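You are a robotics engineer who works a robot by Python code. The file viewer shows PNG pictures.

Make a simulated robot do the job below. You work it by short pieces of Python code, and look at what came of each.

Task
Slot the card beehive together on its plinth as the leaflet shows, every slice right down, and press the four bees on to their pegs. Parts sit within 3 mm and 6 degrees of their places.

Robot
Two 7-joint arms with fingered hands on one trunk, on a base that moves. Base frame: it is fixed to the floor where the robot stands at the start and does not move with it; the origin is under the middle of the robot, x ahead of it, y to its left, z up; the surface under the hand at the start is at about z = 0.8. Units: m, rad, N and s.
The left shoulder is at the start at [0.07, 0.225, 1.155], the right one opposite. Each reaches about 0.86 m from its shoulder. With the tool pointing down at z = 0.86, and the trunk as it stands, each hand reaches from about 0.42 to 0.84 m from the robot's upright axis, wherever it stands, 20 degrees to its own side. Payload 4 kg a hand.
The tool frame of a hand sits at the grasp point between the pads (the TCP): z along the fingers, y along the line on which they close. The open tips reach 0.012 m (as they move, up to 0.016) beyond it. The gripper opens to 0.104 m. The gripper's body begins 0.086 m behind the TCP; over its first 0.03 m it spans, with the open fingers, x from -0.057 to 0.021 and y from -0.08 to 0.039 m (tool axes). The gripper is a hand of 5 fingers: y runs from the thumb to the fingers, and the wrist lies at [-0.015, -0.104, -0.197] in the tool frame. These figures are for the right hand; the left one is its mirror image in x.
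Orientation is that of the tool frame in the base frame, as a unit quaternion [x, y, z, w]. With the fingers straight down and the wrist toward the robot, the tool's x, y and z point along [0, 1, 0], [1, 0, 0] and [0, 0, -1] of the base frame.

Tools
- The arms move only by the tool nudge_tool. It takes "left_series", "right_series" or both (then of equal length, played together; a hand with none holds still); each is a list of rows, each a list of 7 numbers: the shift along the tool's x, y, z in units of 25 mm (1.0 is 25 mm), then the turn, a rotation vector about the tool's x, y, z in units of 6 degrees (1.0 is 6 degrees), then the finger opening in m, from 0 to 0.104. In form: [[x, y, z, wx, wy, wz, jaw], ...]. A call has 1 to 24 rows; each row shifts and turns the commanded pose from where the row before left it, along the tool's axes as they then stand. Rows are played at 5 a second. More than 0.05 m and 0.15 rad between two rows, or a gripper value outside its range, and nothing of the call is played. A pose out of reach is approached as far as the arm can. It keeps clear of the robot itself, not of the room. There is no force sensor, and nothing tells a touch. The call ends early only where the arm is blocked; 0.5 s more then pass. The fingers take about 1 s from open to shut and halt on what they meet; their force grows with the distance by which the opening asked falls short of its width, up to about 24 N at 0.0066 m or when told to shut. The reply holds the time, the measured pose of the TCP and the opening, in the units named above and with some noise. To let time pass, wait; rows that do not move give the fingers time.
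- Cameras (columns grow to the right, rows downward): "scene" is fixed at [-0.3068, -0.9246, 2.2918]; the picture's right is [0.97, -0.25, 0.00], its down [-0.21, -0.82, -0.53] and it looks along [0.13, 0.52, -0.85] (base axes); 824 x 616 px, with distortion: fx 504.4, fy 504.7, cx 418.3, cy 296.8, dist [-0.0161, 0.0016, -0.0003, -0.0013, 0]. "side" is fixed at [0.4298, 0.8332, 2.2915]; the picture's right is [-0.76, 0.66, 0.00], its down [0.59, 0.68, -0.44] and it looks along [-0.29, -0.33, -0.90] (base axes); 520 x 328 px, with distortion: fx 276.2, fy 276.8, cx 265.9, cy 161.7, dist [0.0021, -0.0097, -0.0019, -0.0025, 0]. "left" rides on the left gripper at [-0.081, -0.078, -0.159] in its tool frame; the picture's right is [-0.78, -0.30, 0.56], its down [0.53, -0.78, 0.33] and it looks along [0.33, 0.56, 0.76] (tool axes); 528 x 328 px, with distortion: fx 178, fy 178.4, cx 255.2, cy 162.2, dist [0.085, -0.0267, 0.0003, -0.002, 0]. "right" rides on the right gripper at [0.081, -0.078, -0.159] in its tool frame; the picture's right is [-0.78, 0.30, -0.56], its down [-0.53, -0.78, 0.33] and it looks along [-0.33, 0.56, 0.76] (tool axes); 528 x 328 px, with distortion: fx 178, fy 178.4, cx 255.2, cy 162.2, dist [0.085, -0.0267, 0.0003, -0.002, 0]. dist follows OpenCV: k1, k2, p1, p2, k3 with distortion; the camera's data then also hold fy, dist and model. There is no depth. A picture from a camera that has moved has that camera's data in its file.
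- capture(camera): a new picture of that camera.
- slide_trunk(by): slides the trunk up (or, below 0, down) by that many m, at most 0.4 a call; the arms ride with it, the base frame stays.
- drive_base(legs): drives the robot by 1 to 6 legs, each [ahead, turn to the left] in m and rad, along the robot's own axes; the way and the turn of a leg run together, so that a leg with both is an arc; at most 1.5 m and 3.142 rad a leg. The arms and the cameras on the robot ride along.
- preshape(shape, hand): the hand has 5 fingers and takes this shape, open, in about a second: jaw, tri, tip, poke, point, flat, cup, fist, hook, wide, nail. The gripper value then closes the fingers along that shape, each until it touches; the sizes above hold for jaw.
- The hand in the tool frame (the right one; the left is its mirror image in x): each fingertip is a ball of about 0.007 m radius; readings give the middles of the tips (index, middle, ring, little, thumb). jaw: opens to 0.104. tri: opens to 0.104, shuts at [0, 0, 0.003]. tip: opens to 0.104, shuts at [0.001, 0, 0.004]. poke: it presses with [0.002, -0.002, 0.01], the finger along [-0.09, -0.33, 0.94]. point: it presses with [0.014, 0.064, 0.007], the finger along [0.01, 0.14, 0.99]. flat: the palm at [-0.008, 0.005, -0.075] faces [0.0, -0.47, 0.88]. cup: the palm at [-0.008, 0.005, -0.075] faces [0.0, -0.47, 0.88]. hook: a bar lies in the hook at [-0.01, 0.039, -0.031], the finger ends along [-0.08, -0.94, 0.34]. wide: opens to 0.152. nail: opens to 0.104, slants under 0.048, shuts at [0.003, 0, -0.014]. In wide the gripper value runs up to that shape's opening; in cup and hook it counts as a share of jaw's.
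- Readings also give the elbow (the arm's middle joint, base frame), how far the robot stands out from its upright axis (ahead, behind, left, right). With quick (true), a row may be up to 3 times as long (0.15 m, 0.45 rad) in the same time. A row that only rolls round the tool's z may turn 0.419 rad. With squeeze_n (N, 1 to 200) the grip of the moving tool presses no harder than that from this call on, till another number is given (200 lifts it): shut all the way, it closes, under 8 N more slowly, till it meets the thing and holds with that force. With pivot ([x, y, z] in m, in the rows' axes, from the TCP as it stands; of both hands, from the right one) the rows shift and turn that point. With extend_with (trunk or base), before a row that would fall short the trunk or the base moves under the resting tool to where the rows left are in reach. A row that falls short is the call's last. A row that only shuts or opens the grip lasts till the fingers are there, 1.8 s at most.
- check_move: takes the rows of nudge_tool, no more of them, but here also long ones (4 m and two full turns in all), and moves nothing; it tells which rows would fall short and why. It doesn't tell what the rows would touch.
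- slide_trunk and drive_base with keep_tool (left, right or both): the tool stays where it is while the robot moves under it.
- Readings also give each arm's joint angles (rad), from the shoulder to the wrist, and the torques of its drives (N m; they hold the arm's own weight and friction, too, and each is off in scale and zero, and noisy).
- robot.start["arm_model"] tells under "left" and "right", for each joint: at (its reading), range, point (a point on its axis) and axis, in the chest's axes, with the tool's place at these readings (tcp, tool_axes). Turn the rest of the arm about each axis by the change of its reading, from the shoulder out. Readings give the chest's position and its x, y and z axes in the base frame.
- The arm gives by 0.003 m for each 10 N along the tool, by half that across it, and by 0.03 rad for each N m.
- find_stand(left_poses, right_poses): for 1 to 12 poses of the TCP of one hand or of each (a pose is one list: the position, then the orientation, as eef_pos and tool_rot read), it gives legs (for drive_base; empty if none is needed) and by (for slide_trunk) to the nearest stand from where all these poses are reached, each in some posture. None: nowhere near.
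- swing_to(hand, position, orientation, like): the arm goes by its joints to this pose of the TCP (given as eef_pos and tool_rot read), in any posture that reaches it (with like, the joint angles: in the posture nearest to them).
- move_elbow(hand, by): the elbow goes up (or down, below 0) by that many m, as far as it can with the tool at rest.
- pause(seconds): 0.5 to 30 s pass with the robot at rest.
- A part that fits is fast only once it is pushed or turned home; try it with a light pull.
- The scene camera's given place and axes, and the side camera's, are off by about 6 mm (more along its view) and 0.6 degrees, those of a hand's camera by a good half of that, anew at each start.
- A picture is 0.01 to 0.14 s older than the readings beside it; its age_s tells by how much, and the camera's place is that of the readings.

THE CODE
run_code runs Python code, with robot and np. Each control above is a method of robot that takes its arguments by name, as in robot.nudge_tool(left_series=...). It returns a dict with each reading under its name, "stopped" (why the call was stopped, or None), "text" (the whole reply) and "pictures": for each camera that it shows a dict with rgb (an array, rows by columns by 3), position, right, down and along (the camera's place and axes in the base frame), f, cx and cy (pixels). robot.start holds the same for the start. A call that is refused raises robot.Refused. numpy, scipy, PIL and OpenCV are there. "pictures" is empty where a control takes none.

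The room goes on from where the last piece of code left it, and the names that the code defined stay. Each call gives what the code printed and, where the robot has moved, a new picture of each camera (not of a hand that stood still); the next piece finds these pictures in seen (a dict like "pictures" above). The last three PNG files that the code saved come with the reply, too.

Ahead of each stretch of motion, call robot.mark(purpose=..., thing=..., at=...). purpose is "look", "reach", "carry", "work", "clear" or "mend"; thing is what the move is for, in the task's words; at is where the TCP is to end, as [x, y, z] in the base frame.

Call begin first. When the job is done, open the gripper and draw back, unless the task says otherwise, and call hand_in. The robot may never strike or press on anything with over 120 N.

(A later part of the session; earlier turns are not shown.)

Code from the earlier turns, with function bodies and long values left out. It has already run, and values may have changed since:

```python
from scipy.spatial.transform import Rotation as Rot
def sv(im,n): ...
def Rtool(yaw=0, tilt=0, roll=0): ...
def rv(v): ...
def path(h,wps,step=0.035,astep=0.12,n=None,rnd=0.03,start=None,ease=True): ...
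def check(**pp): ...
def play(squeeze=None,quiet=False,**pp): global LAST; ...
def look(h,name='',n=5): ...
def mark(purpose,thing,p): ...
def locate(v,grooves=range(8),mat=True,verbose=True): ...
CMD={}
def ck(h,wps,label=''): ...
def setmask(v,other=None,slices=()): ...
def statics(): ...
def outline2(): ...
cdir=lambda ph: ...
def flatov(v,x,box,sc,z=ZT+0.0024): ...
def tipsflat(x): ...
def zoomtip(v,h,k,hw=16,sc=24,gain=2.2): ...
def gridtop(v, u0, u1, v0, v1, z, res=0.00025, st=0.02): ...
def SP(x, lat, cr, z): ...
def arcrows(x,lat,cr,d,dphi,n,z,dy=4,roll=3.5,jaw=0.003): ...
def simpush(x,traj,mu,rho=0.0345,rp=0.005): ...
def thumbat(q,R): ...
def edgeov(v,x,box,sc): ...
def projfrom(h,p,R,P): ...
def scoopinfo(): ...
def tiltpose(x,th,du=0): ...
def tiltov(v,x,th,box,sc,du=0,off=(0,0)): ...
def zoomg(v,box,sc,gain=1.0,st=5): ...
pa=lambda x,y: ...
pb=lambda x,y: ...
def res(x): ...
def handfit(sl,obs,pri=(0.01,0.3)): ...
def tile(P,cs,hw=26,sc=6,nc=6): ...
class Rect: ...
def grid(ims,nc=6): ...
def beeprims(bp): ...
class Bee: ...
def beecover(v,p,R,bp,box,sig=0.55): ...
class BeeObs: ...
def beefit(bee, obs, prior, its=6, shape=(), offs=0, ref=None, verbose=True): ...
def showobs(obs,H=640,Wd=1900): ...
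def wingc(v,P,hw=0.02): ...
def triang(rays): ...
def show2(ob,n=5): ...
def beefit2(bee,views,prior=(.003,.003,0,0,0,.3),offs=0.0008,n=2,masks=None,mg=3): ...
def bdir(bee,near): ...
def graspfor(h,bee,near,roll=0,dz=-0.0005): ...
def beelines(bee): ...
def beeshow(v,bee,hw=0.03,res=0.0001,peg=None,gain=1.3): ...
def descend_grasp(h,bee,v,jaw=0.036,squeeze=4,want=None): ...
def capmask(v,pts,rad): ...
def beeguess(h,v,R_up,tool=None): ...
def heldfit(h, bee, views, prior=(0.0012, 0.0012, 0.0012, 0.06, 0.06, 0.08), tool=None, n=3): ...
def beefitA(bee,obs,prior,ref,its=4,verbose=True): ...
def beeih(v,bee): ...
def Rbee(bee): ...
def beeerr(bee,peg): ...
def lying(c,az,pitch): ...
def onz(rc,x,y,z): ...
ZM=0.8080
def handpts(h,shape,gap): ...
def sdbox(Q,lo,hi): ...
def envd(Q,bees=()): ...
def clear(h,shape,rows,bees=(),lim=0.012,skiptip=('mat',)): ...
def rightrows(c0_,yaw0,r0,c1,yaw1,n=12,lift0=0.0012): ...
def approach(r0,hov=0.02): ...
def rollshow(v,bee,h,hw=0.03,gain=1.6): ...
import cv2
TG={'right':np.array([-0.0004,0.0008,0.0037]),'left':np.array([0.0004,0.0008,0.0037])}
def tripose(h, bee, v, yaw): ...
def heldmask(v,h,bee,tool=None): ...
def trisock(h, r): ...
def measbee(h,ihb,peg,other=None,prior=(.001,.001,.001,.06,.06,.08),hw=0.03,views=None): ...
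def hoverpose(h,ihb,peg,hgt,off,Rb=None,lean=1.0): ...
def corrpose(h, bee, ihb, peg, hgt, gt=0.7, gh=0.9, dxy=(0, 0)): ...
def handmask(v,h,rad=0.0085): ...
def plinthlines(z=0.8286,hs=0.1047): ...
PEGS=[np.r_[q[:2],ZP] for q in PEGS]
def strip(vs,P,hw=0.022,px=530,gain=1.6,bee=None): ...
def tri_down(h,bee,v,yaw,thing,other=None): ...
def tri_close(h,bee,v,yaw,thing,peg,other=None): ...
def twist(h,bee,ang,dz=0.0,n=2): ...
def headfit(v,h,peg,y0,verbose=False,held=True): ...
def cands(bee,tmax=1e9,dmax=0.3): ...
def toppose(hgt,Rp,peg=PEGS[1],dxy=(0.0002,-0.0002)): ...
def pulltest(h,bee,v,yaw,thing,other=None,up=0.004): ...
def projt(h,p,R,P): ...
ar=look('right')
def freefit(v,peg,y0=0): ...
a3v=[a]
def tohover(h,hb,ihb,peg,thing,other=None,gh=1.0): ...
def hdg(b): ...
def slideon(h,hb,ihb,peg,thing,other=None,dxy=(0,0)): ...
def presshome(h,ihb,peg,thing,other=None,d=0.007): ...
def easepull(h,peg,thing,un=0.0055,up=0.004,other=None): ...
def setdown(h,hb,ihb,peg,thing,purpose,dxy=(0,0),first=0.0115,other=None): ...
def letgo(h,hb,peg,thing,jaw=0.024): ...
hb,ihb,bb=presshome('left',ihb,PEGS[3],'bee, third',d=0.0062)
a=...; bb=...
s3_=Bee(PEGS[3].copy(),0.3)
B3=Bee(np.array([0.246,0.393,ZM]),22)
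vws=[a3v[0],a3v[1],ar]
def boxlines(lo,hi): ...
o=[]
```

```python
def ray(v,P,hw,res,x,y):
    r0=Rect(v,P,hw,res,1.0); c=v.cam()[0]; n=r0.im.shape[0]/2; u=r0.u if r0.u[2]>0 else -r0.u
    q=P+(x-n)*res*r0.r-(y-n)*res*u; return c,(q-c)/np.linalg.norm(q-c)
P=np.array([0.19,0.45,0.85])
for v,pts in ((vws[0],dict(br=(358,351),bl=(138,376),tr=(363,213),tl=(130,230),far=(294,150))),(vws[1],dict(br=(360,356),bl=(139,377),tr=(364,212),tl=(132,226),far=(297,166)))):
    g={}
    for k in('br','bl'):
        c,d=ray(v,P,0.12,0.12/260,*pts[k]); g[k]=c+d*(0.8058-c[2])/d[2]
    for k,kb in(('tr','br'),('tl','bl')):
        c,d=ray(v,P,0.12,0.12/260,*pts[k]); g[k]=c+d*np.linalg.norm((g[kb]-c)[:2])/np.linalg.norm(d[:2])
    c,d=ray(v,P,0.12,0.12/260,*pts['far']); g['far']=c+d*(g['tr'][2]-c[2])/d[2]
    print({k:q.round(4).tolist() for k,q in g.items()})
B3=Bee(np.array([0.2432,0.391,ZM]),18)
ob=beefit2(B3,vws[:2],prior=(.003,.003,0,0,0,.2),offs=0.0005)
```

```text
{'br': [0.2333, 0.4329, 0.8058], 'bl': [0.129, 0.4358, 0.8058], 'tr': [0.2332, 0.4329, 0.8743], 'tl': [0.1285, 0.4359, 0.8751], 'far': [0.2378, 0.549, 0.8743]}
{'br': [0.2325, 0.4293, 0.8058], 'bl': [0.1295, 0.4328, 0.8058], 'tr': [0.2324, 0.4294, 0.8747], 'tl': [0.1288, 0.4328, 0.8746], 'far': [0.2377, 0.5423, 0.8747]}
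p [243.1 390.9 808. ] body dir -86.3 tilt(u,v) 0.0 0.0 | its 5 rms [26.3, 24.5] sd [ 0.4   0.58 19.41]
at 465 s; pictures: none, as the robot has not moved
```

```python
_envd0=envd if '_envd0' not in globals() else _envd0
def envd(Q,bees=()):
    o=_envd0(Q,bees); o['printer']=sdbox(Q,[0.127,0.429,0.8],[0.235,0.55,0.8755]); return o
def mind(h,p,R,j,key):
    Q,rad,nm=handpts(h,'tri',j); d=envd(p+Q@R.T)[key]-rad; i=d.argmin(); return '%5.1f %s'%(d[i]*1e3,nm[i][:3])
print(Rtool(0,0,10)[:,2],Rtool(0,10,0)[:,2])
for wing in (5,18):
  for dy in (0,-10,10):
    for tl,rl in ((0,0),(0,8),(0,14),(0,-8),(0,-14),(8,0),(-8,0),(-8,-10),(-8,10),(8,10),(8,-10)):
        R=Rtool(wing+dy,tl,rl); p=B3.p+[0,0,0.0100]-R@TG['left']; R2=Rtool(dy,tl,rl); p2=PEGS[2]+[0,0,0.0092]-R2@TG['left']
        if dy==0 or (tl,rl) in((0,0),(0,8),(0,-8),(0,14),(0,-14)): print(wing,dy,tl,rl,'printer',mind('left',p,R,0.026,'printer'),'| dome closed',mind('left',p2,R2,0.009,'dome'),'open',mind('left',p2,R2,0.02,'dome'))
```

```text
[ 0.      0.1736 -0.9848] [-0.1736  0.     -0.9848]
5 0 0 0 printer  -1.4 cur | dome closed  10.7 fin open   8.7 fin
5 0 0 8 printer  -0.7 cur | dome closed   6.0 fin open   3.8 fin
5 0 0 14 printer   2.9 cur | dome closed   2.4 fin open   0.2 fin
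5 0 0 -8 printer  -5.0 cur | dome closed  15.0 fin open  12.5 fin
5 0 0 -14 printer -10.5 cur | dome closed  17.5 fin open  14.7 fin
5 0 8 0 printer   3.7 cur | dome closed   6.3 fin open   4.2 fin
5 0 -8 0 printer  -8.5 cur | dome closed  15.1 fin open  12.7 fin
5 0 -8 -10 printer  -8.4 cur | dome closed  19.1 fin open  15.8 tip
5 0 -8 10 printer  -4.7 cur | dome closed   9.6 fin open   7.6 fin
5 0 8 10 printer   7.7 cur | dome closed   0.3 fin open  -1.9 fin
5 0 8 -10 printer  -2.7 cur | dome closed  12.2 fin open  10.0 fin
5 -10 0 0 printer   2.2 cur | dome closed   7.4 fin open   4.7 fin
5 -10 0 8 printer   5.9 cur | dome closed   3.4 fin open   0.6 fin
5 -10 0 14 printer   7.5 cur | dome closed   0.4 fin open  -2.4 fin
5 -10 0 -8 printer  -1.7 cur | dome closed  11.3 fin open   8.6 fin
5 -10 0 -14 printer  -3.1 cur | dome closed  14.1 fin open  11.0 fin
5 10 0 0 printer  -9.2 cur | dome closed  14.8 fin open  13.1 fin
5 10 0 8 printer  -6.6 cur | dome closed   9.8 fin open   8.4 fin
5 10 0 14 printer   0.3 cur | dome closed   5.8 fin open   4.4 fin
5 10 0 -8 printer -11.0 cur | dome closed  18.5 fin open  16.3 fin
5 10 0 -14 printer -12.1 cur | dome closed  19.9 tip open  17.1 tip
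18 0 0 0 printer -11.5 cur | dome closed  10.7 fin open   8.7 fin
18 0 0 8 printer  -6.5 cur | dome closed   6.0 fin open   3.8 fin
18 0 0 14 printer   0.3 cur | dome closed   2.4 fin open   0.2 fin
18 0 0 -8 printer -13.6 cur | dome closed  15.0 fin open  12.5 fin
18 0 0 -14 printer -15.0 cur | dome closed  17.5 fin open  14.7 fin
18 0 8 0 printer  -4.7 cur | dome closed   6.3 fin open   4.2 fin
18 0 -8 0 printer -12.8 cur | dome closed  15.1 fin open  12.7 fin
18 0 -8 -10 printer -19.7 cur | dome closed  19.1 fin open  15.8 tip
18 0 -8 10 printer  -3.3 cur | dome closed   9.6 fin open   7.6 fin
18 0 8 10 printer  -0.7 cur | dome closed   0.3 fin open  -1.9 fin
18 0 8 -10 printer  -8.4 cur | dome closed  12.2 fin open  10.0 fin
18 -10 0 0 printer  -3.7 cur | dome closed   7.4 fin open   4.7 fin
18 -10 0 8 printer  -2.6 cur | dome closed   3.4 fin open   0.6 fin
18 -10 0 14 printer   1.8 cur | dome closed   0.4 fin open  -2.4 fin
18 -10 0 -8 printer  -5.0 cur | dome closed  11.3 fin open   8.6 fin
18 -10 0 -14 printer -10.5 cur | dome closed  14.1 fin open  11.0 fin
18 10 0 0 printer -13.5 cur | dome closed  14.8 fin open  13.1 fin
18 10 0 8 printer  -7.0 cur | dome closed   9.8 fin open   8.4 fin
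18 10 0 14 printer  -0.4 cur | dome closed   5.8 fin open   4.4 fin
18 10 0 -8 printer -17.5 cur | dome closed  18.5 fin open  16.3 fin
18 10 0 -14 printer -20.9 cur | dome closed  19.9 tip open  17.1 tip
at 465 s; pictures: none, as the robot has not moved
```

```python
def md(h,p,R,j,key):
    Q,rad,nm=handpts(h,'tri',j); return (envd(p+Q@R.T)[key]-rad).min()*1e3
for wing in (5,12,20):
    res=[]
    for dy in range(-20,26,5):
        for tl in (-5,0,4,8,12):
            for rl in (0,5,10,15,20,25):
                R=Rtool(wing+dy,tl,rl); T=np.array([[-.0088,.0095,.0043],[.0088,.0095,.0043],[0,-.013,.003]])@R.T; spread=np.ptp(T[:,2])*1e3
                p=B3.p+[0,0,0.0075+spread*0.5e-3]-R@TG['left']; c1=min(md('left',p,R,j_,'printer') for j_ in (0.009,0.024))
                o=[]
                for y2 in (0,-180):
                    R2=Rtool(y2+dy,tl,rl); p2=PEGS[2]+[0,0,0.0075+spread*0.5e-3]-R2@TG['left']; o.append(md('left',p2,R2,0.018,'dome'))
                res.append((dy,tl,rl,spread,c1,*o))
    res=np.array(res)
    print('wing',wing,'same way',res[np.argsort(-np.minimum(res[:,4],res[:,5]))[:4]].round(1).tolist())
    ok=res[(res[:,4]>7)&(res[:,6]>7)]; print('   turned',ok[np.argsort(ok[:,3]+np.abs(ok[:,0])*0.15)[:5]].round(1).tolist())
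for tl,rl,dy in ((0,18,0),(6,12,-10),(8,12,-5)):
    R=Rtool(12+dy,tl,rl); R2=Rtool(-180+dy,tl,rl)
    ck('left',[(PEGS[3]+[0,0,0.05],Rtool(0,0,0)),(B3.p+[0,0,0.06],R),(B3.p+[0,0,0.014],R),(B3.p+[0,0,0.06],R),(np.array([0.1,0.28,0.87]),Rtool(-80,tl,rl)),(PEGS[2]+[0,0,0.03],R2),(PEGS[2]+[0,0,0.008],R2)],str((tl,rl,dy)));
```

```text
wing 5 same way [[20.0, -5.0, 20.0, 6.0, 7.8, 7.7, 26.0], [25.0, -5.0, 20.0, 6.0, 7.5, 10.2, 27.1], [25.0, -5.0, 25.0, 7.4, 13.6, 7.1, 27.6], [25.0, 0.0, 20.0, 6.0, 6.6, 8.9, 27.5]]
   turned [[-20.0, 0.0, 5.0, 2.1, 7.3, 0.3, 14.8], [-15.0, 4.0, 0.0, 2.9, 7.4, 0.6, 16.8], [-10.0, 4.0, 5.0, 3.6, 7.4, -0.1, 18.4], [-15.0, 0.0, 10.0, 3.1, 9.1, -0.9, 17.4], [-5.0, 4.0, 15.0, 5.1, 9.2, -3.6, 19.6]]
wing 12 same way [[20.0, -5.0, 20.0, 6.0, 7.2, 7.7, 26.0], [25.0, -5.0, 25.0, 7.4, 12.6, 7.1, 27.6], [25.0, -5.0, 20.0, 6.0, 6.5, 10.2, 27.1], [20.0, 0.0, 20.0, 6.0, 6.1, 6.1, 26.1]]
   turned [[0.0, -5.0, 20.0, 6.0, 8.1, 0.6, 20.6], [0.0, 4.0, 20.0, 6.0, 9.1, -4.7, 20.8], [0.0, 0.0, 20.0, 6.0, 8.0, -2.5, 20.7], [-20.0, 0.0, 10.0, 3.1, 7.9, -1.4, 16.2], [-10.0, 4.0, 15.0, 5.1, 8.2, -4.8, 18.6]]
wing 20 same way [[25.0, -5.0, 25.0, 7.4, 11.8, 7.1, 27.6], [25.0, -5.0, 20.0, 6.0, 6.4, 10.2, 27.1], [20.0, -5.0, 20.0, 6.0, 6.3, 7.7, 26.0], [15.0, -5.0, 20.0, 6.0, 6.7, 5.5, 24.5]]
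   turned [[0.0, -5.0, 20.0, 6.0, 8.1, 0.6, 20.6], [0.0, 4.0, 20.0, 6.0, 7.4, -4.7, 20.8], [0.0, 0.0, 20.0, 6.0, 7.7, -2.5, 20.7], [-5.0, -5.0, 20.0, 6.0, 8.1, -0.3, 19.5], [5.0, -5.0, 20.0, 6.0, 7.8, 1.9, 21.8]]
(0, 18, 0) | left hand would fall short: row 5, 6, 7 (row 5: joint 7 at its end (1 is at the shoulder); short by 0.096 m and 0.855 rad; another posture of the arm reaches the last pose; with extend_with the robot looks for a place from which the rows are in reach)
(6, 12, -10) | left hand would fall short: row 3, 5, 6, 7 (row 3: joint 7 at its end (1 is at the shoulder); short by 0.035 m and 0.0 rad; another posture of the arm reaches the last pose; with extend_with the robot looks for a place from which the rows are in reach)
(8, 12, -5) | left hand would fall short: row 2, 3, 4, 5, 6, 7 (row 2: joint 7 at its end (1 is at the shoulder); short by 0.008 m and 0.0 rad; another posture of the arm reaches the last pose; with extend_with the robot looks for a place from which the rows are in reach)
at 465 s; pictures: scene, side
```

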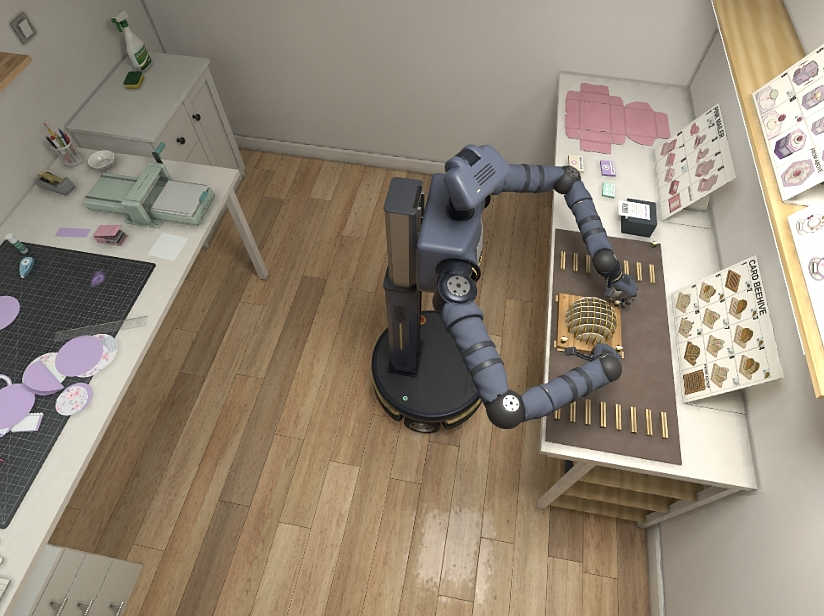

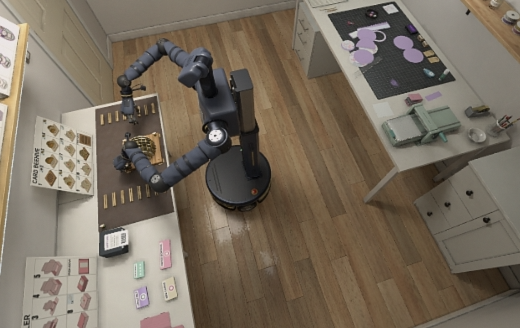

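```python
print([ (j_['range']) for j_ in robot.start['arm_model']['left']['joints']] if 'joints' in robot.start['arm_model']['left'] else robot.start['arm_model']['left'])
for yw,tl,rl in ((-10,0,10),(-10,0,5),(-5,0,12),(0,0,15),(0,4,15),(-5,4,8),(10,0,20),(10,-5,20),(-20,0,5)):
    R=Rtool(yw,tl,rl); p=B3.p+[0,0,0.0095]-R@TG['left']
    r=ck('left',[(PEGS[3]+[0,0,0.05],Rtool(0,0,0)),(B3.p+[-0.03,-0.05,0.07],R),(p,R)],str((yw,tl,rl))+' printer %.1f'%md('left',p,R,0.02,'printer'))
```

```text
{'at': [1.90555, 0.16074, -1.42698, 1.48824, -1.88478, 1.63415, -1.84569], 'range': [[-1.15192, 2.96706], [-0.40143, 2.56563], [-2.56563, 2.56563], [0.03491, 2.51327], [-2.86234, 2.86234], [-2.00713, 2.00713], [-3.00197, 3.00197]], 'point': [[0.0698, 0.1552, 0.0], [0.0698, 0.2252, 0.0], [0.1621, 0.2411, 0.0322], [0.3795, 0.2586, 0.1109], [0.4157, 0.1681, 0.1382], [0.4534, -0.0343, 0.1833], [0.4865, -0.0343, 0.1394]], 'axis': [[0.0, -1.0, 0.0002], [-0.3287, 0.0002, 0.9444], [-0.9322, -0.1602, -0.3245], [0.347, -0.1417, -0.9271], [-0.179, 0.9603, -0.2138], [0.7684, 0.2721, 0.5792], [-0.6018, -0.0003, 0.7986]], 'slides': [False, False, False, False, False, False, False], 'tcp': [0.5579, -0.0493, -0.014], 'tool_axes': [[-0.0007, 1.0, -0.0002], [1.0, 0.0007, 0.0], [0.0, -0.0002, -1.0]]}
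(-10, 0, 10) printer 9.1 | left hand would fall short: row 3 (row 3: joint 7 at its end (1 is at the shoulder); short by 0.022 m and 0.017 rad; another posture of the arm reaches the last pose; with extend_with the robot looks for a place from which the rows are in reach)
(-10, 0, 5) printer 6.2 | left hand would fall short: row 3 (row 3: joint 7 at its end (1 is at the shoulder); short by 0.05 m and 0.0 rad; another posture of the arm reaches the last pose; with extend_with the robot looks for a place from which the rows are in reach)
(-5, 0, 12) printer 6.5 | every row is in reach
(0, 0, 15) printer 5.6 | every row is in reach
(0, 4, 15) printer 9.1 | every row is in reach
(-5, 4, 8) printer 9.9 | left hand would fall short: row 3 (row 3: joint 7 at its end (1 is at the shoulder); short by 0.031 m and 0.0 rad; another posture of the arm reaches the last pose; with extend_with the robot looks for a place from which the rows are in reach)
(10, 0, 20) printer 7.8 | every row is in reach
(10, -5, 20) printer 7.4 | every row is in reach
(-20, 0, 5) printer 10.2 | left hand would fall short: row 2, 3 (row 2: joint 7 at its end (1 is at the shoulder); short by 0.026 m and 0.035 rad; another posture of the arm reaches the last pose; with extend_with the robot looks for a place from which the rows are in reach)
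at 465 s; pictures: scene, side
```

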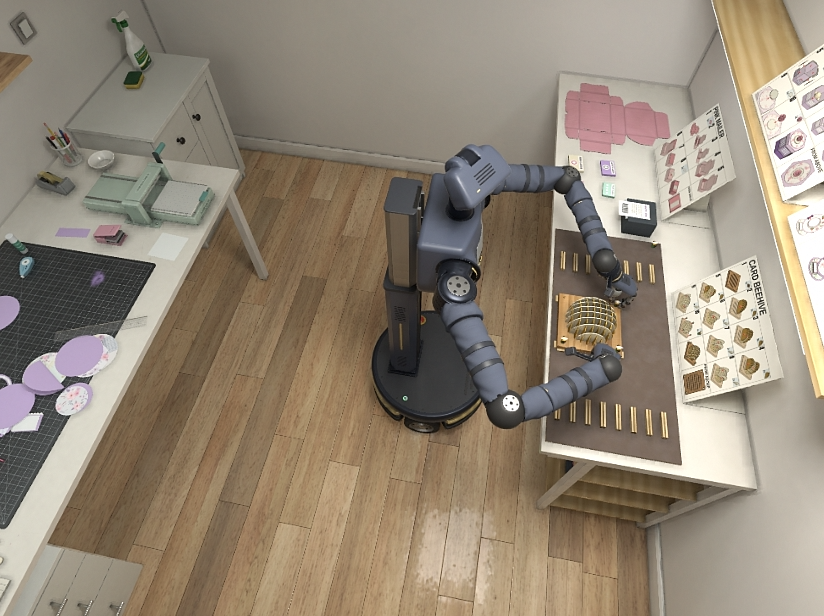

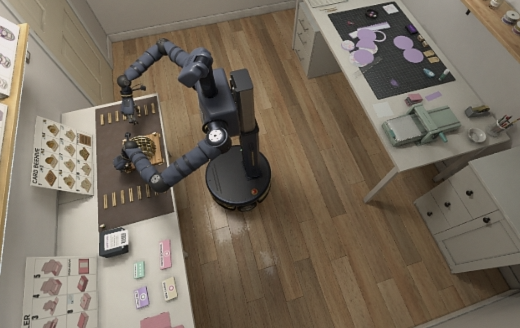

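```python
p,R,j=CMD['left']
rows1=[(p+[0,0,-0.002],R,0.02),(p+[0,0,0.005],R,0.026)]
Rh=Rtool(1,2,14); ph=B3.p+[-0.002,-0.006,0.054]
wps=[(p+[0.001,0.002,0.034],R,0.028),(np.array([0.15,0.2,0.888]),Rtool(2,0,6),0.03),(ph+[-0.012,-0.03,0.016],Rh,0.03),(ph,Rh,0.03)]
rows=rows1+path('left',wps,start=rows1[-1],rnd=0.02)
print(len(rows),check(left=rows)['text'][:30]); clear('left','tri',rows[3:],bees=[PEGS[3],B3.p])
mark('clear','bee, third',rows[3][0]); r=play(left=rows[:4],quiet=True)
a=look('left'); setmask(a,slices=statics()); locate(a); headfit(a,'left',PEGS[3],0,held=False)
mark('reach','bee, fourth',ph); r=play(left=rows[4:],squeeze=20)
a=look('left'); a4=a
ob=beefit2(B3,[a],prior=(.004,.004,0,0,0,.4),masks=[handmask(a,'left')],offs=0,n=3)
sv(beeshow(a,B3),'a.png'); sv(cv2.resize(a.rgb,None,fx=2.5,fy=2.5,interpolation=cv2.INTER_CUBIC),'b.png')
```

```text
every row is in reach
left fingertips at the last pose, as now bent (base frame): [[0.852, -0.01, 0.854], [0.858, 0.007, 0.859], [0.848, 0.012, 0.924], [0.851, 0.022, 0.933], [0.835, 0.008, 0.859]]
16 every row is in reach
left fin
clearance mm: all > 12
locate  left 41 rms 0.41 [ 0.68 -0.08  0.15 -0.17  1.04  0.51]
t 466.6 du 0.31 dv 0.06 heading -0.7 rms 15.6
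t 470.2 stopped None
left [0.2398 0.3837 0.862 ] yaw 1.16 tilt 2.08 roll 14.33 gap 0.0279 q [ 1.44  0.44 -1.63  0.62 -1.97  0.87 -2.84] tq [19.31, 1.26, 3.65, 1.2, -0.45, -0.83, -0.01]
   err mm [-1.3 -1.2 -0. ] deg [0.33 0.08 0.15]
p [244.1 393.5 808. ] body dir -78.8 tilt(u,v) 0.0 0.0 | its 1 rms [14.3] sd [0.11 0.09 9.88]
at 470 s; pictures: scene, left, side, a.png, b.png
```

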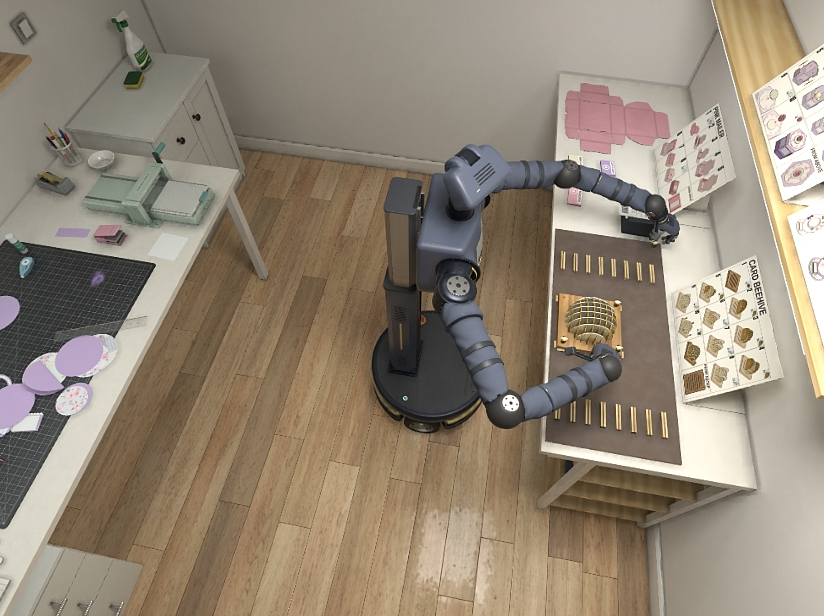

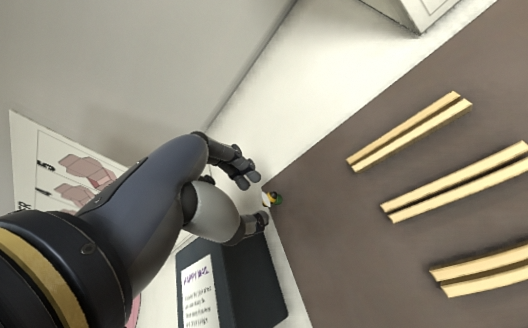

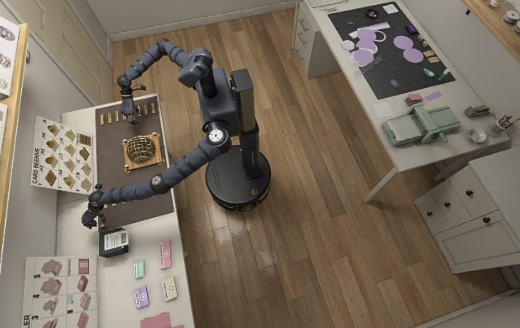

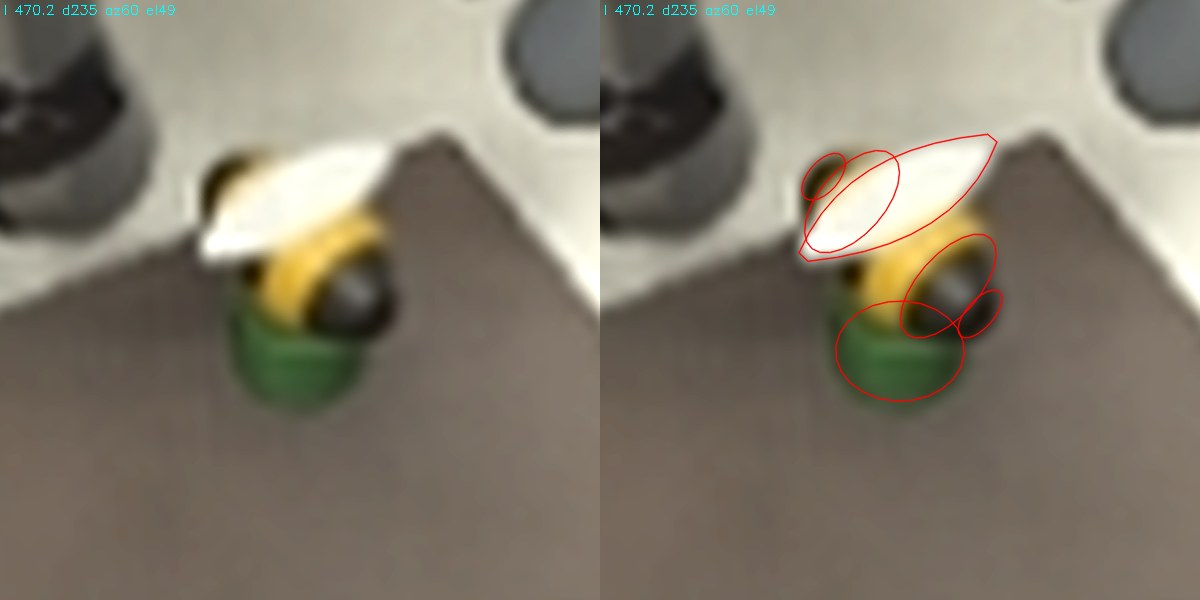

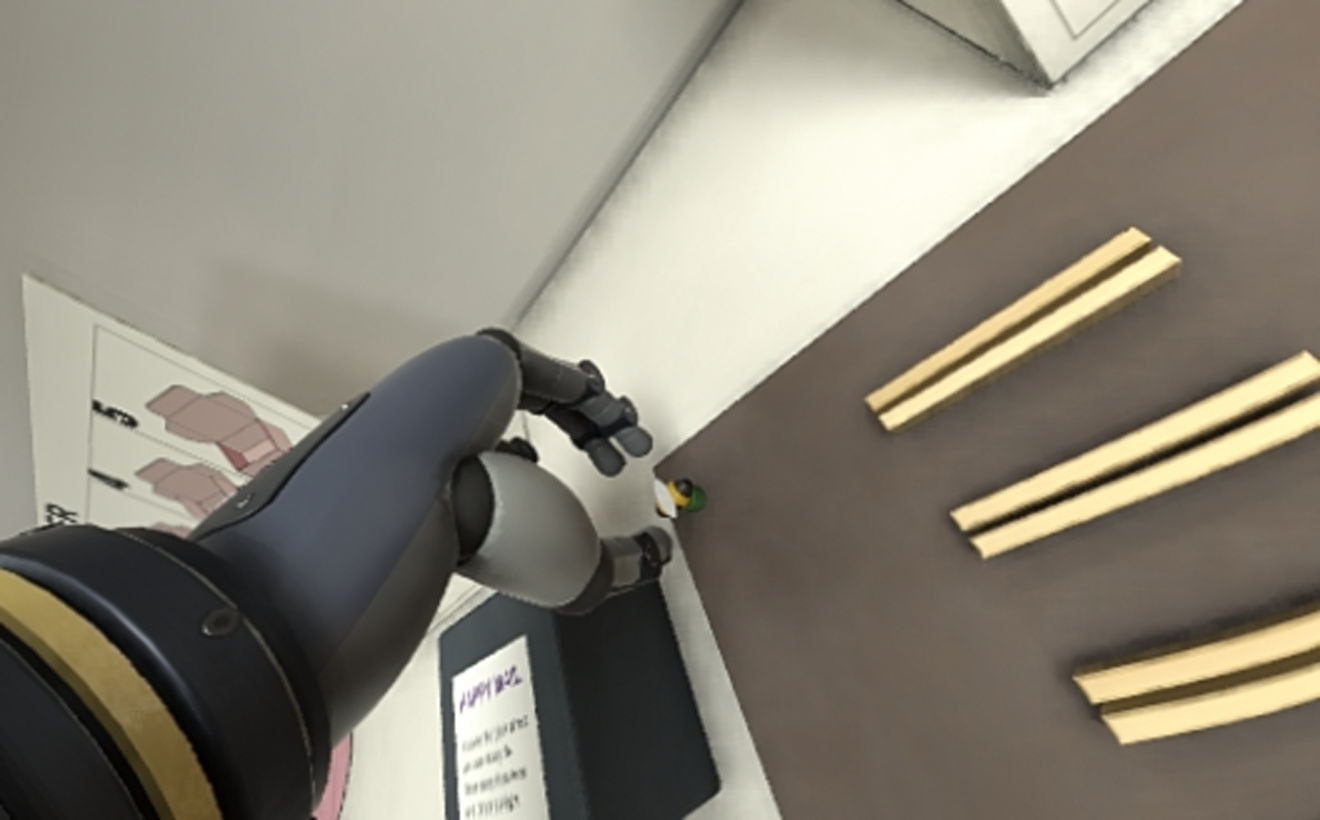

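```python
from scipy.optimize import least_squares
def back(v,uv,z):
    s=least_squares(lambda q:v.P(np.array([[q[0],q[1],z]]))[0]-uv,[0.2,0.42]); return s.x.round(4)
f=lambda x,y:np.array([(x+0.5)/2.5-0.5,(y+0.5)/2.5-0.5])
print('base',back(a4,f(719,790),0.8058),back(a4,f(660,585),0.8058))
print('top front',back(a4,f(588,818),0.8748),back(a4,f(553,614),0.8748))
print('top right',back(a4,f(441,633),0.8748),back(a4,f(495,597),0.8748))
for yw,tl,rl in ((0,4,15),(0,3,13),(0,0,15),(-3,2,14),(2,4,17),(0,5,12),(3,5,15)):
    R=Rtool(yw,tl,rl); p=B3.p+[0,0,0.0105]-R@TG['left']; T=(p+np.array([[-.0088,.0095,.0043],[.0088,.0095,.0043],[0,-.013,.003]])@R.T-B3.p)[:,2]*1e3
    r=ck('left',[(p,R)],str((yw,tl,rl))+' printer %.1f tips %s'%(md('left',p,R,0.02,'printer'),T.round(1)))
```

```text
base [0.1308 0.4431] [0.2159 0.4382]
top front [0.1457 0.4413] [0.2119 0.4392]
top right [0.2404 0.5513] [0.2363 0.4856]
(0, 4, 15) printer 9.2 tips [ 7.1 11.6 12.2] | every row is in reach
(0, 3, 13) printer 7.4 tips [ 7.5 11.5 12. ] | every row is in reach
(0, 0, 15) printer 5.5 tips [ 7.7 12.3 11.3] | every row is in reach
(-3, 2, 14) printer 8.4 tips [ 7.5 11.8 11.7] | every row is in reach
(2, 4, 17) printer 9.4 tips [ 6.8 12.  12.2] | every row is in reach
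(0, 5, 12) printer 9.1 tips [ 7.4 11.  12.4] | left hand would fall short: row 1 (row 1: joint 7 at its end (1 is at the shoulder); short by 0.011 m and 0.017 rad; another posture of the arm reaches the last pose; with extend_with the robot looks for a place from which the rows are in reach)
(3, 5, 15) printer 8.6 tips [ 6.9 11.5 12.4] | every row is in reach
at 470 s; pictures: scene, side
```

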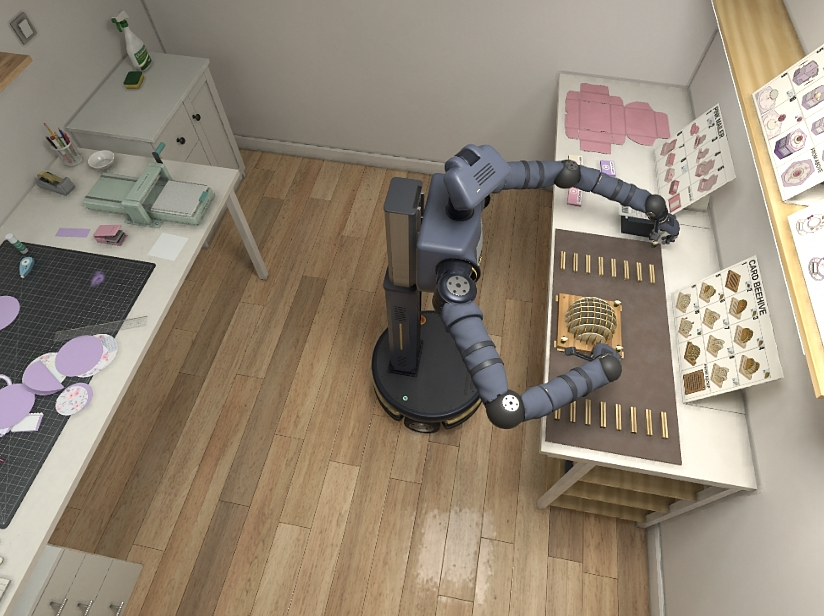

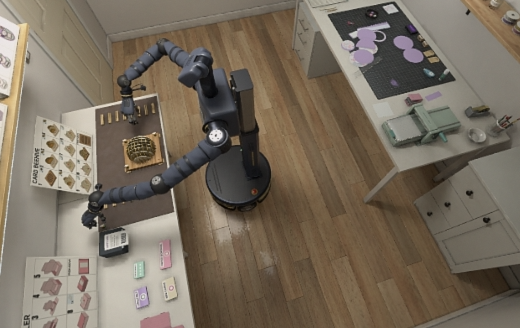

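```python
def envd(Q,bees=()):
    o=_envd0(Q,bees); o['printer']=sdbox(Q,[0.128,0.437,0.8],[0.234,0.555,0.8752]); return o
res=[]
for dy in range(-12,21,4):
    for tl in (-6,-3,0,3,6):
        for rl in (0,4,8,12,16,20):
            R=Rtool(11.2+dy,tl,rl); T=np.array([[-.0088,.0095,.0043],[.0088,.0095,.0043],[0,-.013,.003]])@R.T; spread=np.ptp(T[:,2])*1e3
            p=B3.p+[0,0,0.0082+spread*0.5e-3]-R@TG['left']; c1=min(md('left',p,R,j_,'printer') for j_ in (0.009,0.024))
            R2=Rtool(dy,tl,rl); p2=PEGS[2]+[0,0,0.0082+spread*0.5e-3]-R2@TG['left']
            res.append((dy,tl,rl,spread,c1,md('left',p2,R2,0.009,'dome'),md('left',p2,R2,0.016,'dome')))
res=np.array(res)
for mx in (4,8,12,20):
    s=res[(res[:,0]<=mx)]; print(mx,s[np.argsort(-np.minimum(s[:,4],s[:,6]))[:5]].round(1).tolist())
```

```text
4 [[4.0, -6.0, 16.0, 4.8, 8.6, 6.2, 5.1], [-12.0, -6.0, 12.0, 3.6, 4.3, 5.9, 4.1], [0.0, -6.0, 16.0, 4.8, 8.5, 5.4, 4.1], [4.0, -3.0, 12.0, 3.7, 3.6, 6.8, 5.7], [0.0, -6.0, 12.0, 3.6, 3.6, 7.5, 6.2]]
8 [[8.0, -6.0, 16.0, 4.8, 8.7, 7.3, 6.3], [4.0, -6.0, 16.0, 4.8, 8.6, 6.2, 5.1], [8.0, -3.0, 16.0, 4.8, 8.3, 5.7, 4.7], [-12.0, -6.0, 12.0, 3.6, 4.3, 5.9, 4.1], [0.0, -6.0, 16.0, 4.8, 8.5, 5.4, 4.1]]
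12 [[12.0, -6.0, 16.0, 4.8, 8.3, 8.5, 7.7], [12.0, -3.0, 16.0, 4.8, 8.2, 7.1, 6.3], [8.0, -6.0, 16.0, 4.8, 8.7, 7.3, 6.3], [12.0, -6.0, 20.0, 6.0, 13.5, 6.0, 5.2], [4.0, -6.0, 16.0, 4.8, 8.6, 6.2, 5.1]]
20 [[20.0, -6.0, 20.0, 6.0, 12.7, 8.9, 8.4], [16.0, -6.0, 16.0, 4.8, 8.2, 9.9, 9.3], [12.0, -6.0, 16.0, 4.8, 8.3, 8.5, 7.7], [16.0, -3.0, 16.0, 4.8, 7.5, 8.7, 8.1], [20.0, -6.0, 16.0, 4.8, 7.5, 11.4, 11.0]]
at 470 s; pictures: none, as the robot has not moved
```

```python
h='left'; p,R,j=CMD[h]; Rg=Rtool(12.5,-5,14.5); HG=0.0103; TG['left']=np.array([-0.0003,0.0005,0.0037])
off=p-a4.tool()[0]; pg=B3.p+[0,0,HG]-Rg@TG['left']+off; Q=Rot.from_matrix(Rg@R.T).as_rotvec(); print(off,pg)
rows=[(p+(pg-p)*f_,rv(Q*g_)@R,j_) for f_,g_,j_ in ((0.2,0.4,0.03),(0.48,0.8,0.028),(0.74,1,0.027),(0.92,1,0.026),(1,1,0.024))]
print(check(left=rows)['text'][:30]); clear(h,'tri',rows)
mark('reach','bee, fourth',pg); r=play(left=rows,squeeze=20)
vs_=[look(h) for k in range(4)]; a=vs_[0]; pr,Rr=a.tool()
B3b=Bee(B3.p.copy(),0,B3.R.copy()); beefit2(B3b,[a],prior=(.0015,.0015,0,0,0,.03),masks=[heldmask(a,h,B3b)],offs=0)
T=np.array(a.r[h+'_fingertips'])[[0,1,4]]; print('tips in bee axes',((pr+T@Rr.T-B3b.p)@B3b.R*1e3).round(1).tolist(),[v.tool()[0].round(4) for v in vs_])
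sv(rollshow(a,B3b,h,gain=1.2),'b.png')
```

```text
[0.0007 0.0014 0.0001] [0.2441 0.3941 0.822 ]
every row is in reach
left fingertips at the last pose, as now bent (base frame): [[0.874, -0.003, 0.818], [0.877, 0.013, 0.822], [0.844, 0.021, 0.88], [0.844, 0.031, 0.89], [0.832, 0.015, 0.817]]
every row is in reach
left fin
clearance mm: {('printer', 'curled'): (5.4, 4)}
t 472.3 stopped None
left [0.2426 0.3923 0.8224] yaw 12.49 tilt -4.86 roll 14.47 gap 0.0249 q [ 1.38  0.43 -1.72  0.66 -2.2   0.81 -2.4 ] tq [18.29, 2.0, 3.29, 0.0, -0.7, -0.59, -0.09]
   err mm [-1.5 -1.8  0.4] deg [-0.06  0.13 -0.01]
p [244.7 393.6 808. ] body dir -80.4 tilt(u,v) 0.0 0.0 | its 3 rms [10.4] sd [ 0.13  0.13 12.54]
tips in bee axes [[17.7, -7.8, 10.0], [16.2, 9.1, 14.2], [-21.4, -1.8, 9.9]] [array([0.2428, 0.3922, 0.8226]), array([0.2428, 0.3922, 0.8226]), array([0.2428, 0.3922, 0.8226]), array([0.2428, 0.3922, 0.8226])]
at 472 s; pictures: scene, left, side, b.png
```

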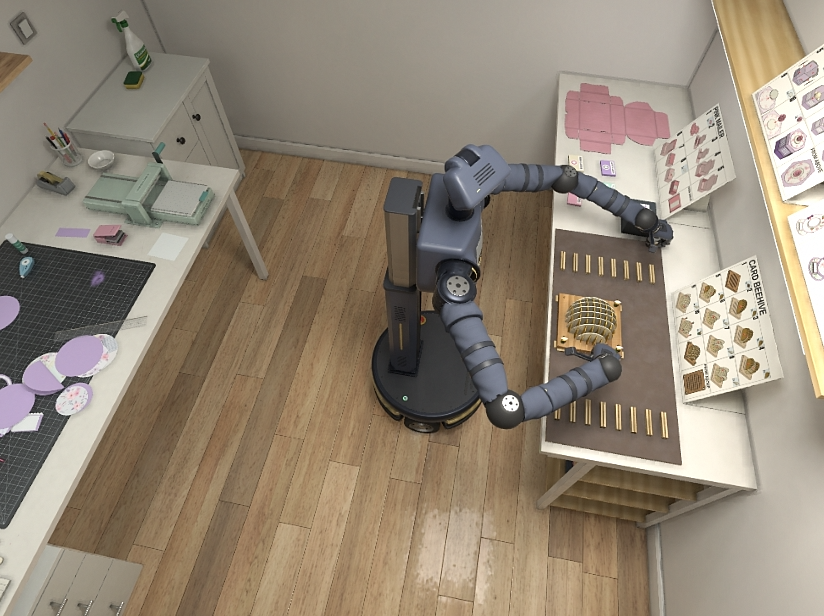

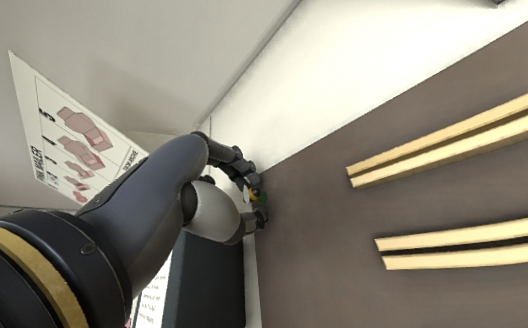

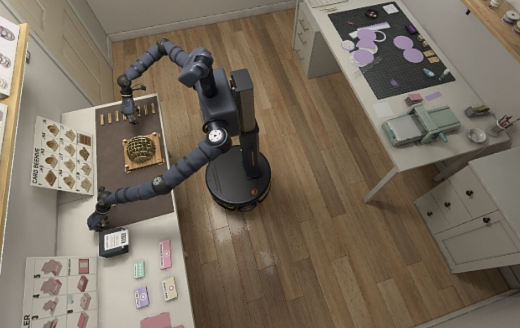

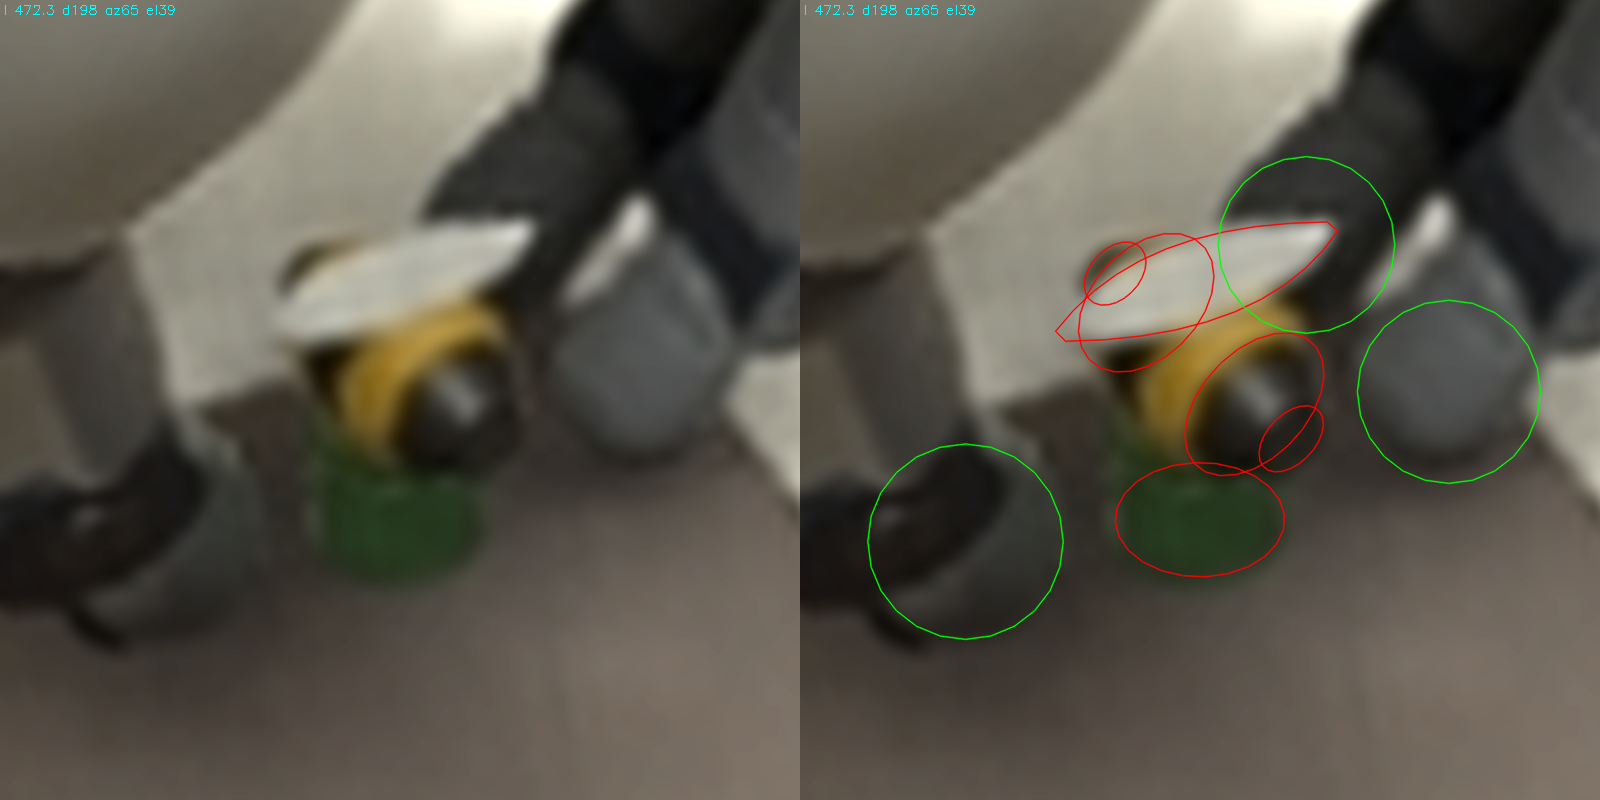

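```python
p,R,j=CMD[h]; pg=p+B3b.R@np.array([0.001,0.0004,-0.0015])
mark('reach','bee, fourth',pg); r=play(left=[(pg,R,0.018),(pg,R,0.0)],squeeze=1.5)
a=look(h); HG=0.0098
hb,ihb=measbee(h,beeih(a,B3b),PEGS[2],views=[a],prior=(.0012,.0012,.0005,.08,.08,.1))
```

```text
t 475.4 stopped None
left [0.2427 0.3935 0.8228] yaw 12.65 tilt -4.78 roll 14.69 gap 0.0097 q [ 1.37  0.42 -1.72  0.64 -2.19  0.8  -2.41] tq [17.55, 2.18, 2.64, 0.39, -0.78, -0.75, -0.04]
   err mm [-2.3 -1.1  2.3] deg [0.14 0.26 0.17]
tips centre [ 0.2 -0.5  3.5] radius 14.6
pred socket: du 332.26 dv 310.81 h -21.90 | tilt u -0.0 v -0.0 | heading 10.0
p [242.7 393.8 808.1] body dir -77.9 tilt(u,v) 1.7 1.8 rms [9.9] sd [0.32 0.51 0.42 1.46 1.76 1.78]
socket: du 330.34 dv 310.95 h -21.84 | tilt u 1.7 v 1.8 | heading 12.5
socket at the tips level in tool [-0.8  0.   4.7] tips [[-9.0, 10.8, 4.2], [8.4, 11.6, 3.5], [0.6, -15.1, 2.9]]
at 475 s; pictures: scene, left, side, a.png
```

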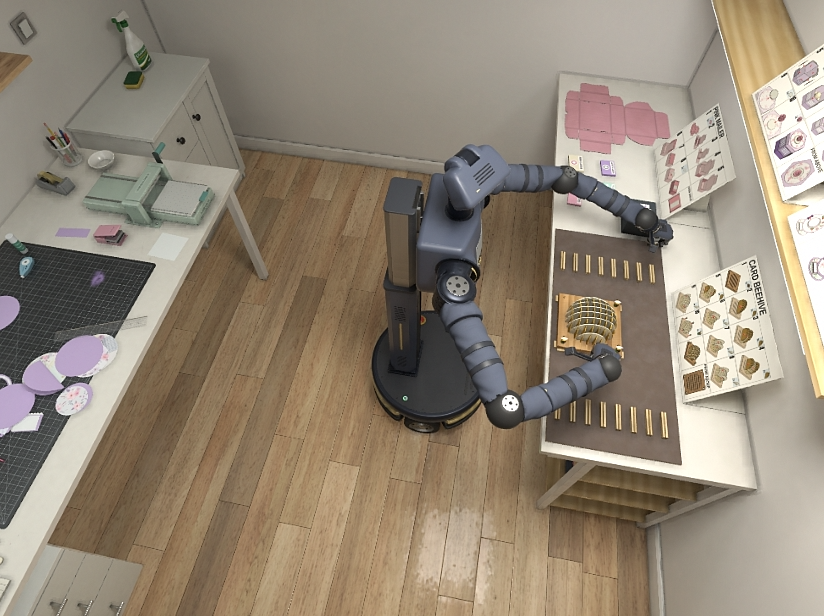

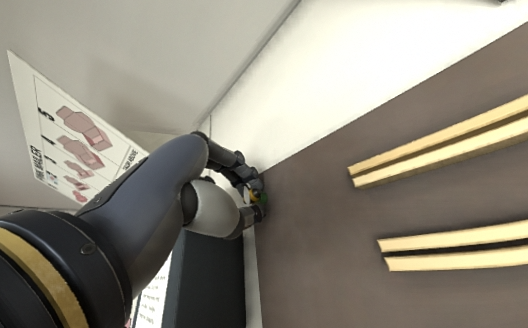

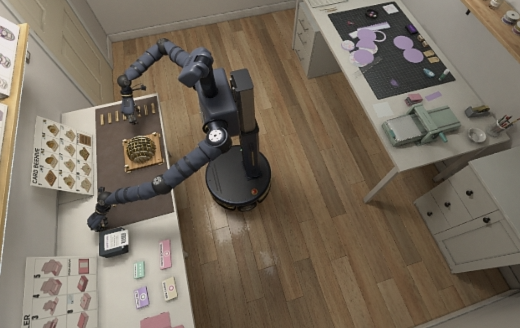

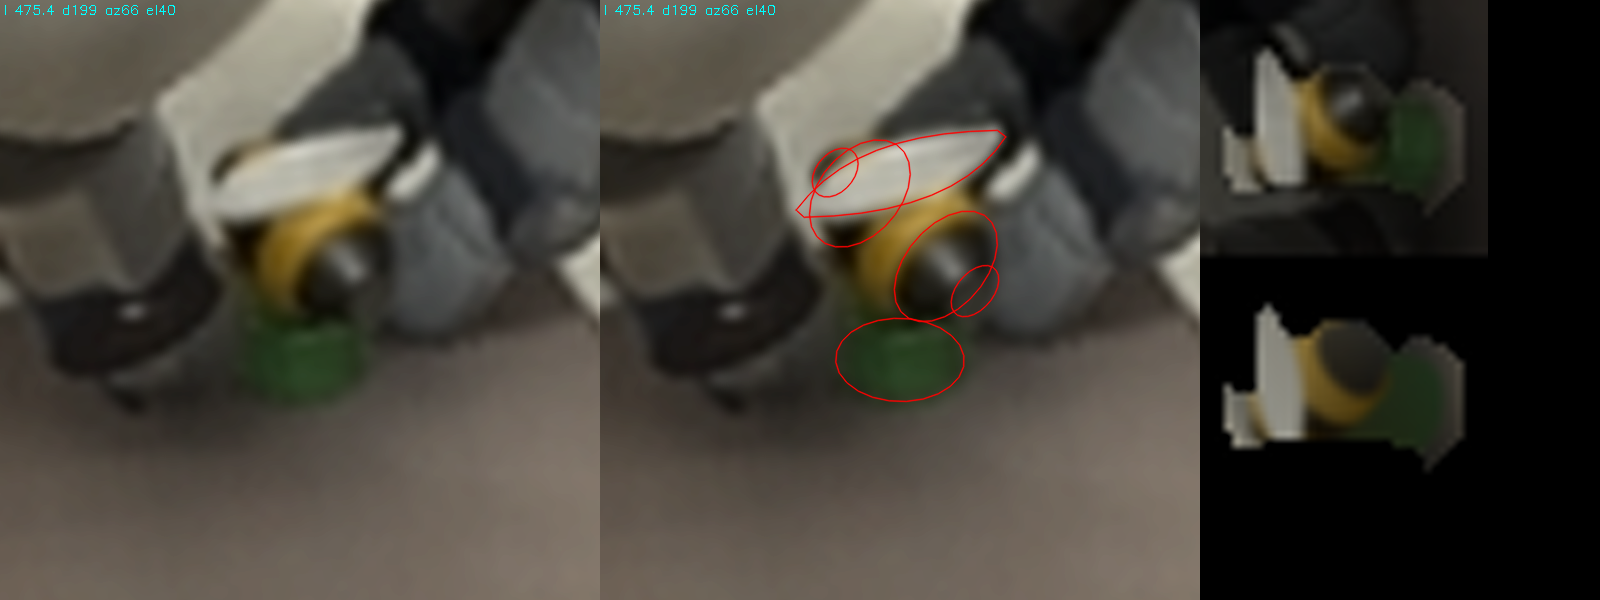

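```python
p,R,j=CMD[h]; p1=p+[0,-0.0004,0.003]
mark('reach','bee, fourth',p1); r=play(left=[(p+(p1-p)*0.6,R,0.0),(p1,R,0.0),(p1,R,0.0)],squeeze=1.5)
a=look(h)
hb,ihb=measbee(h,beeih(a,hb),PEGS[2],views=[a],prior=(.0012,.0012,.001,.08,.08,.1))
```

```text
t 476.5 stopped None
left [0.2447 0.3945 0.822 ] yaw 12.49 tilt -4.84 roll 14.63 gap 0.0069 q [ 1.38  0.42 -1.72  0.65 -2.2   0.81 -2.4 ] tq [19.99, 1.9, 3.22, 0.45, -0.64, -0.69, -0.01]
   err mm [-0.3  0.3 -1.5] deg [ 0.09  0.18 -0.  ]
tips centre [-0.   1.2  3.5] radius 13.4
pred socket: du 330.34 dv 310.95 h -21.84 | tilt u 1.7 v 1.8 | heading 12.5
p [243.6 393.7 807.9] body dir -72.7 tilt(u,v) 3.4 -2.1 rms [9.5] sd [0.43 0.71 0.63 2.13 2.42 2.33]
socket: du 331.23 dv 310.90 h -22.00 | tilt u 3.5 v -2.1 | heading 17.7
socket at the tips level in tool [-1.5 -0.5  4.3] tips [[-9.0, 11.1, 3.7], [8.4, 11.6, 3.5], [0.2, -12.2, 3.3]]
at 476 s; pictures: scene, side, a.png
```

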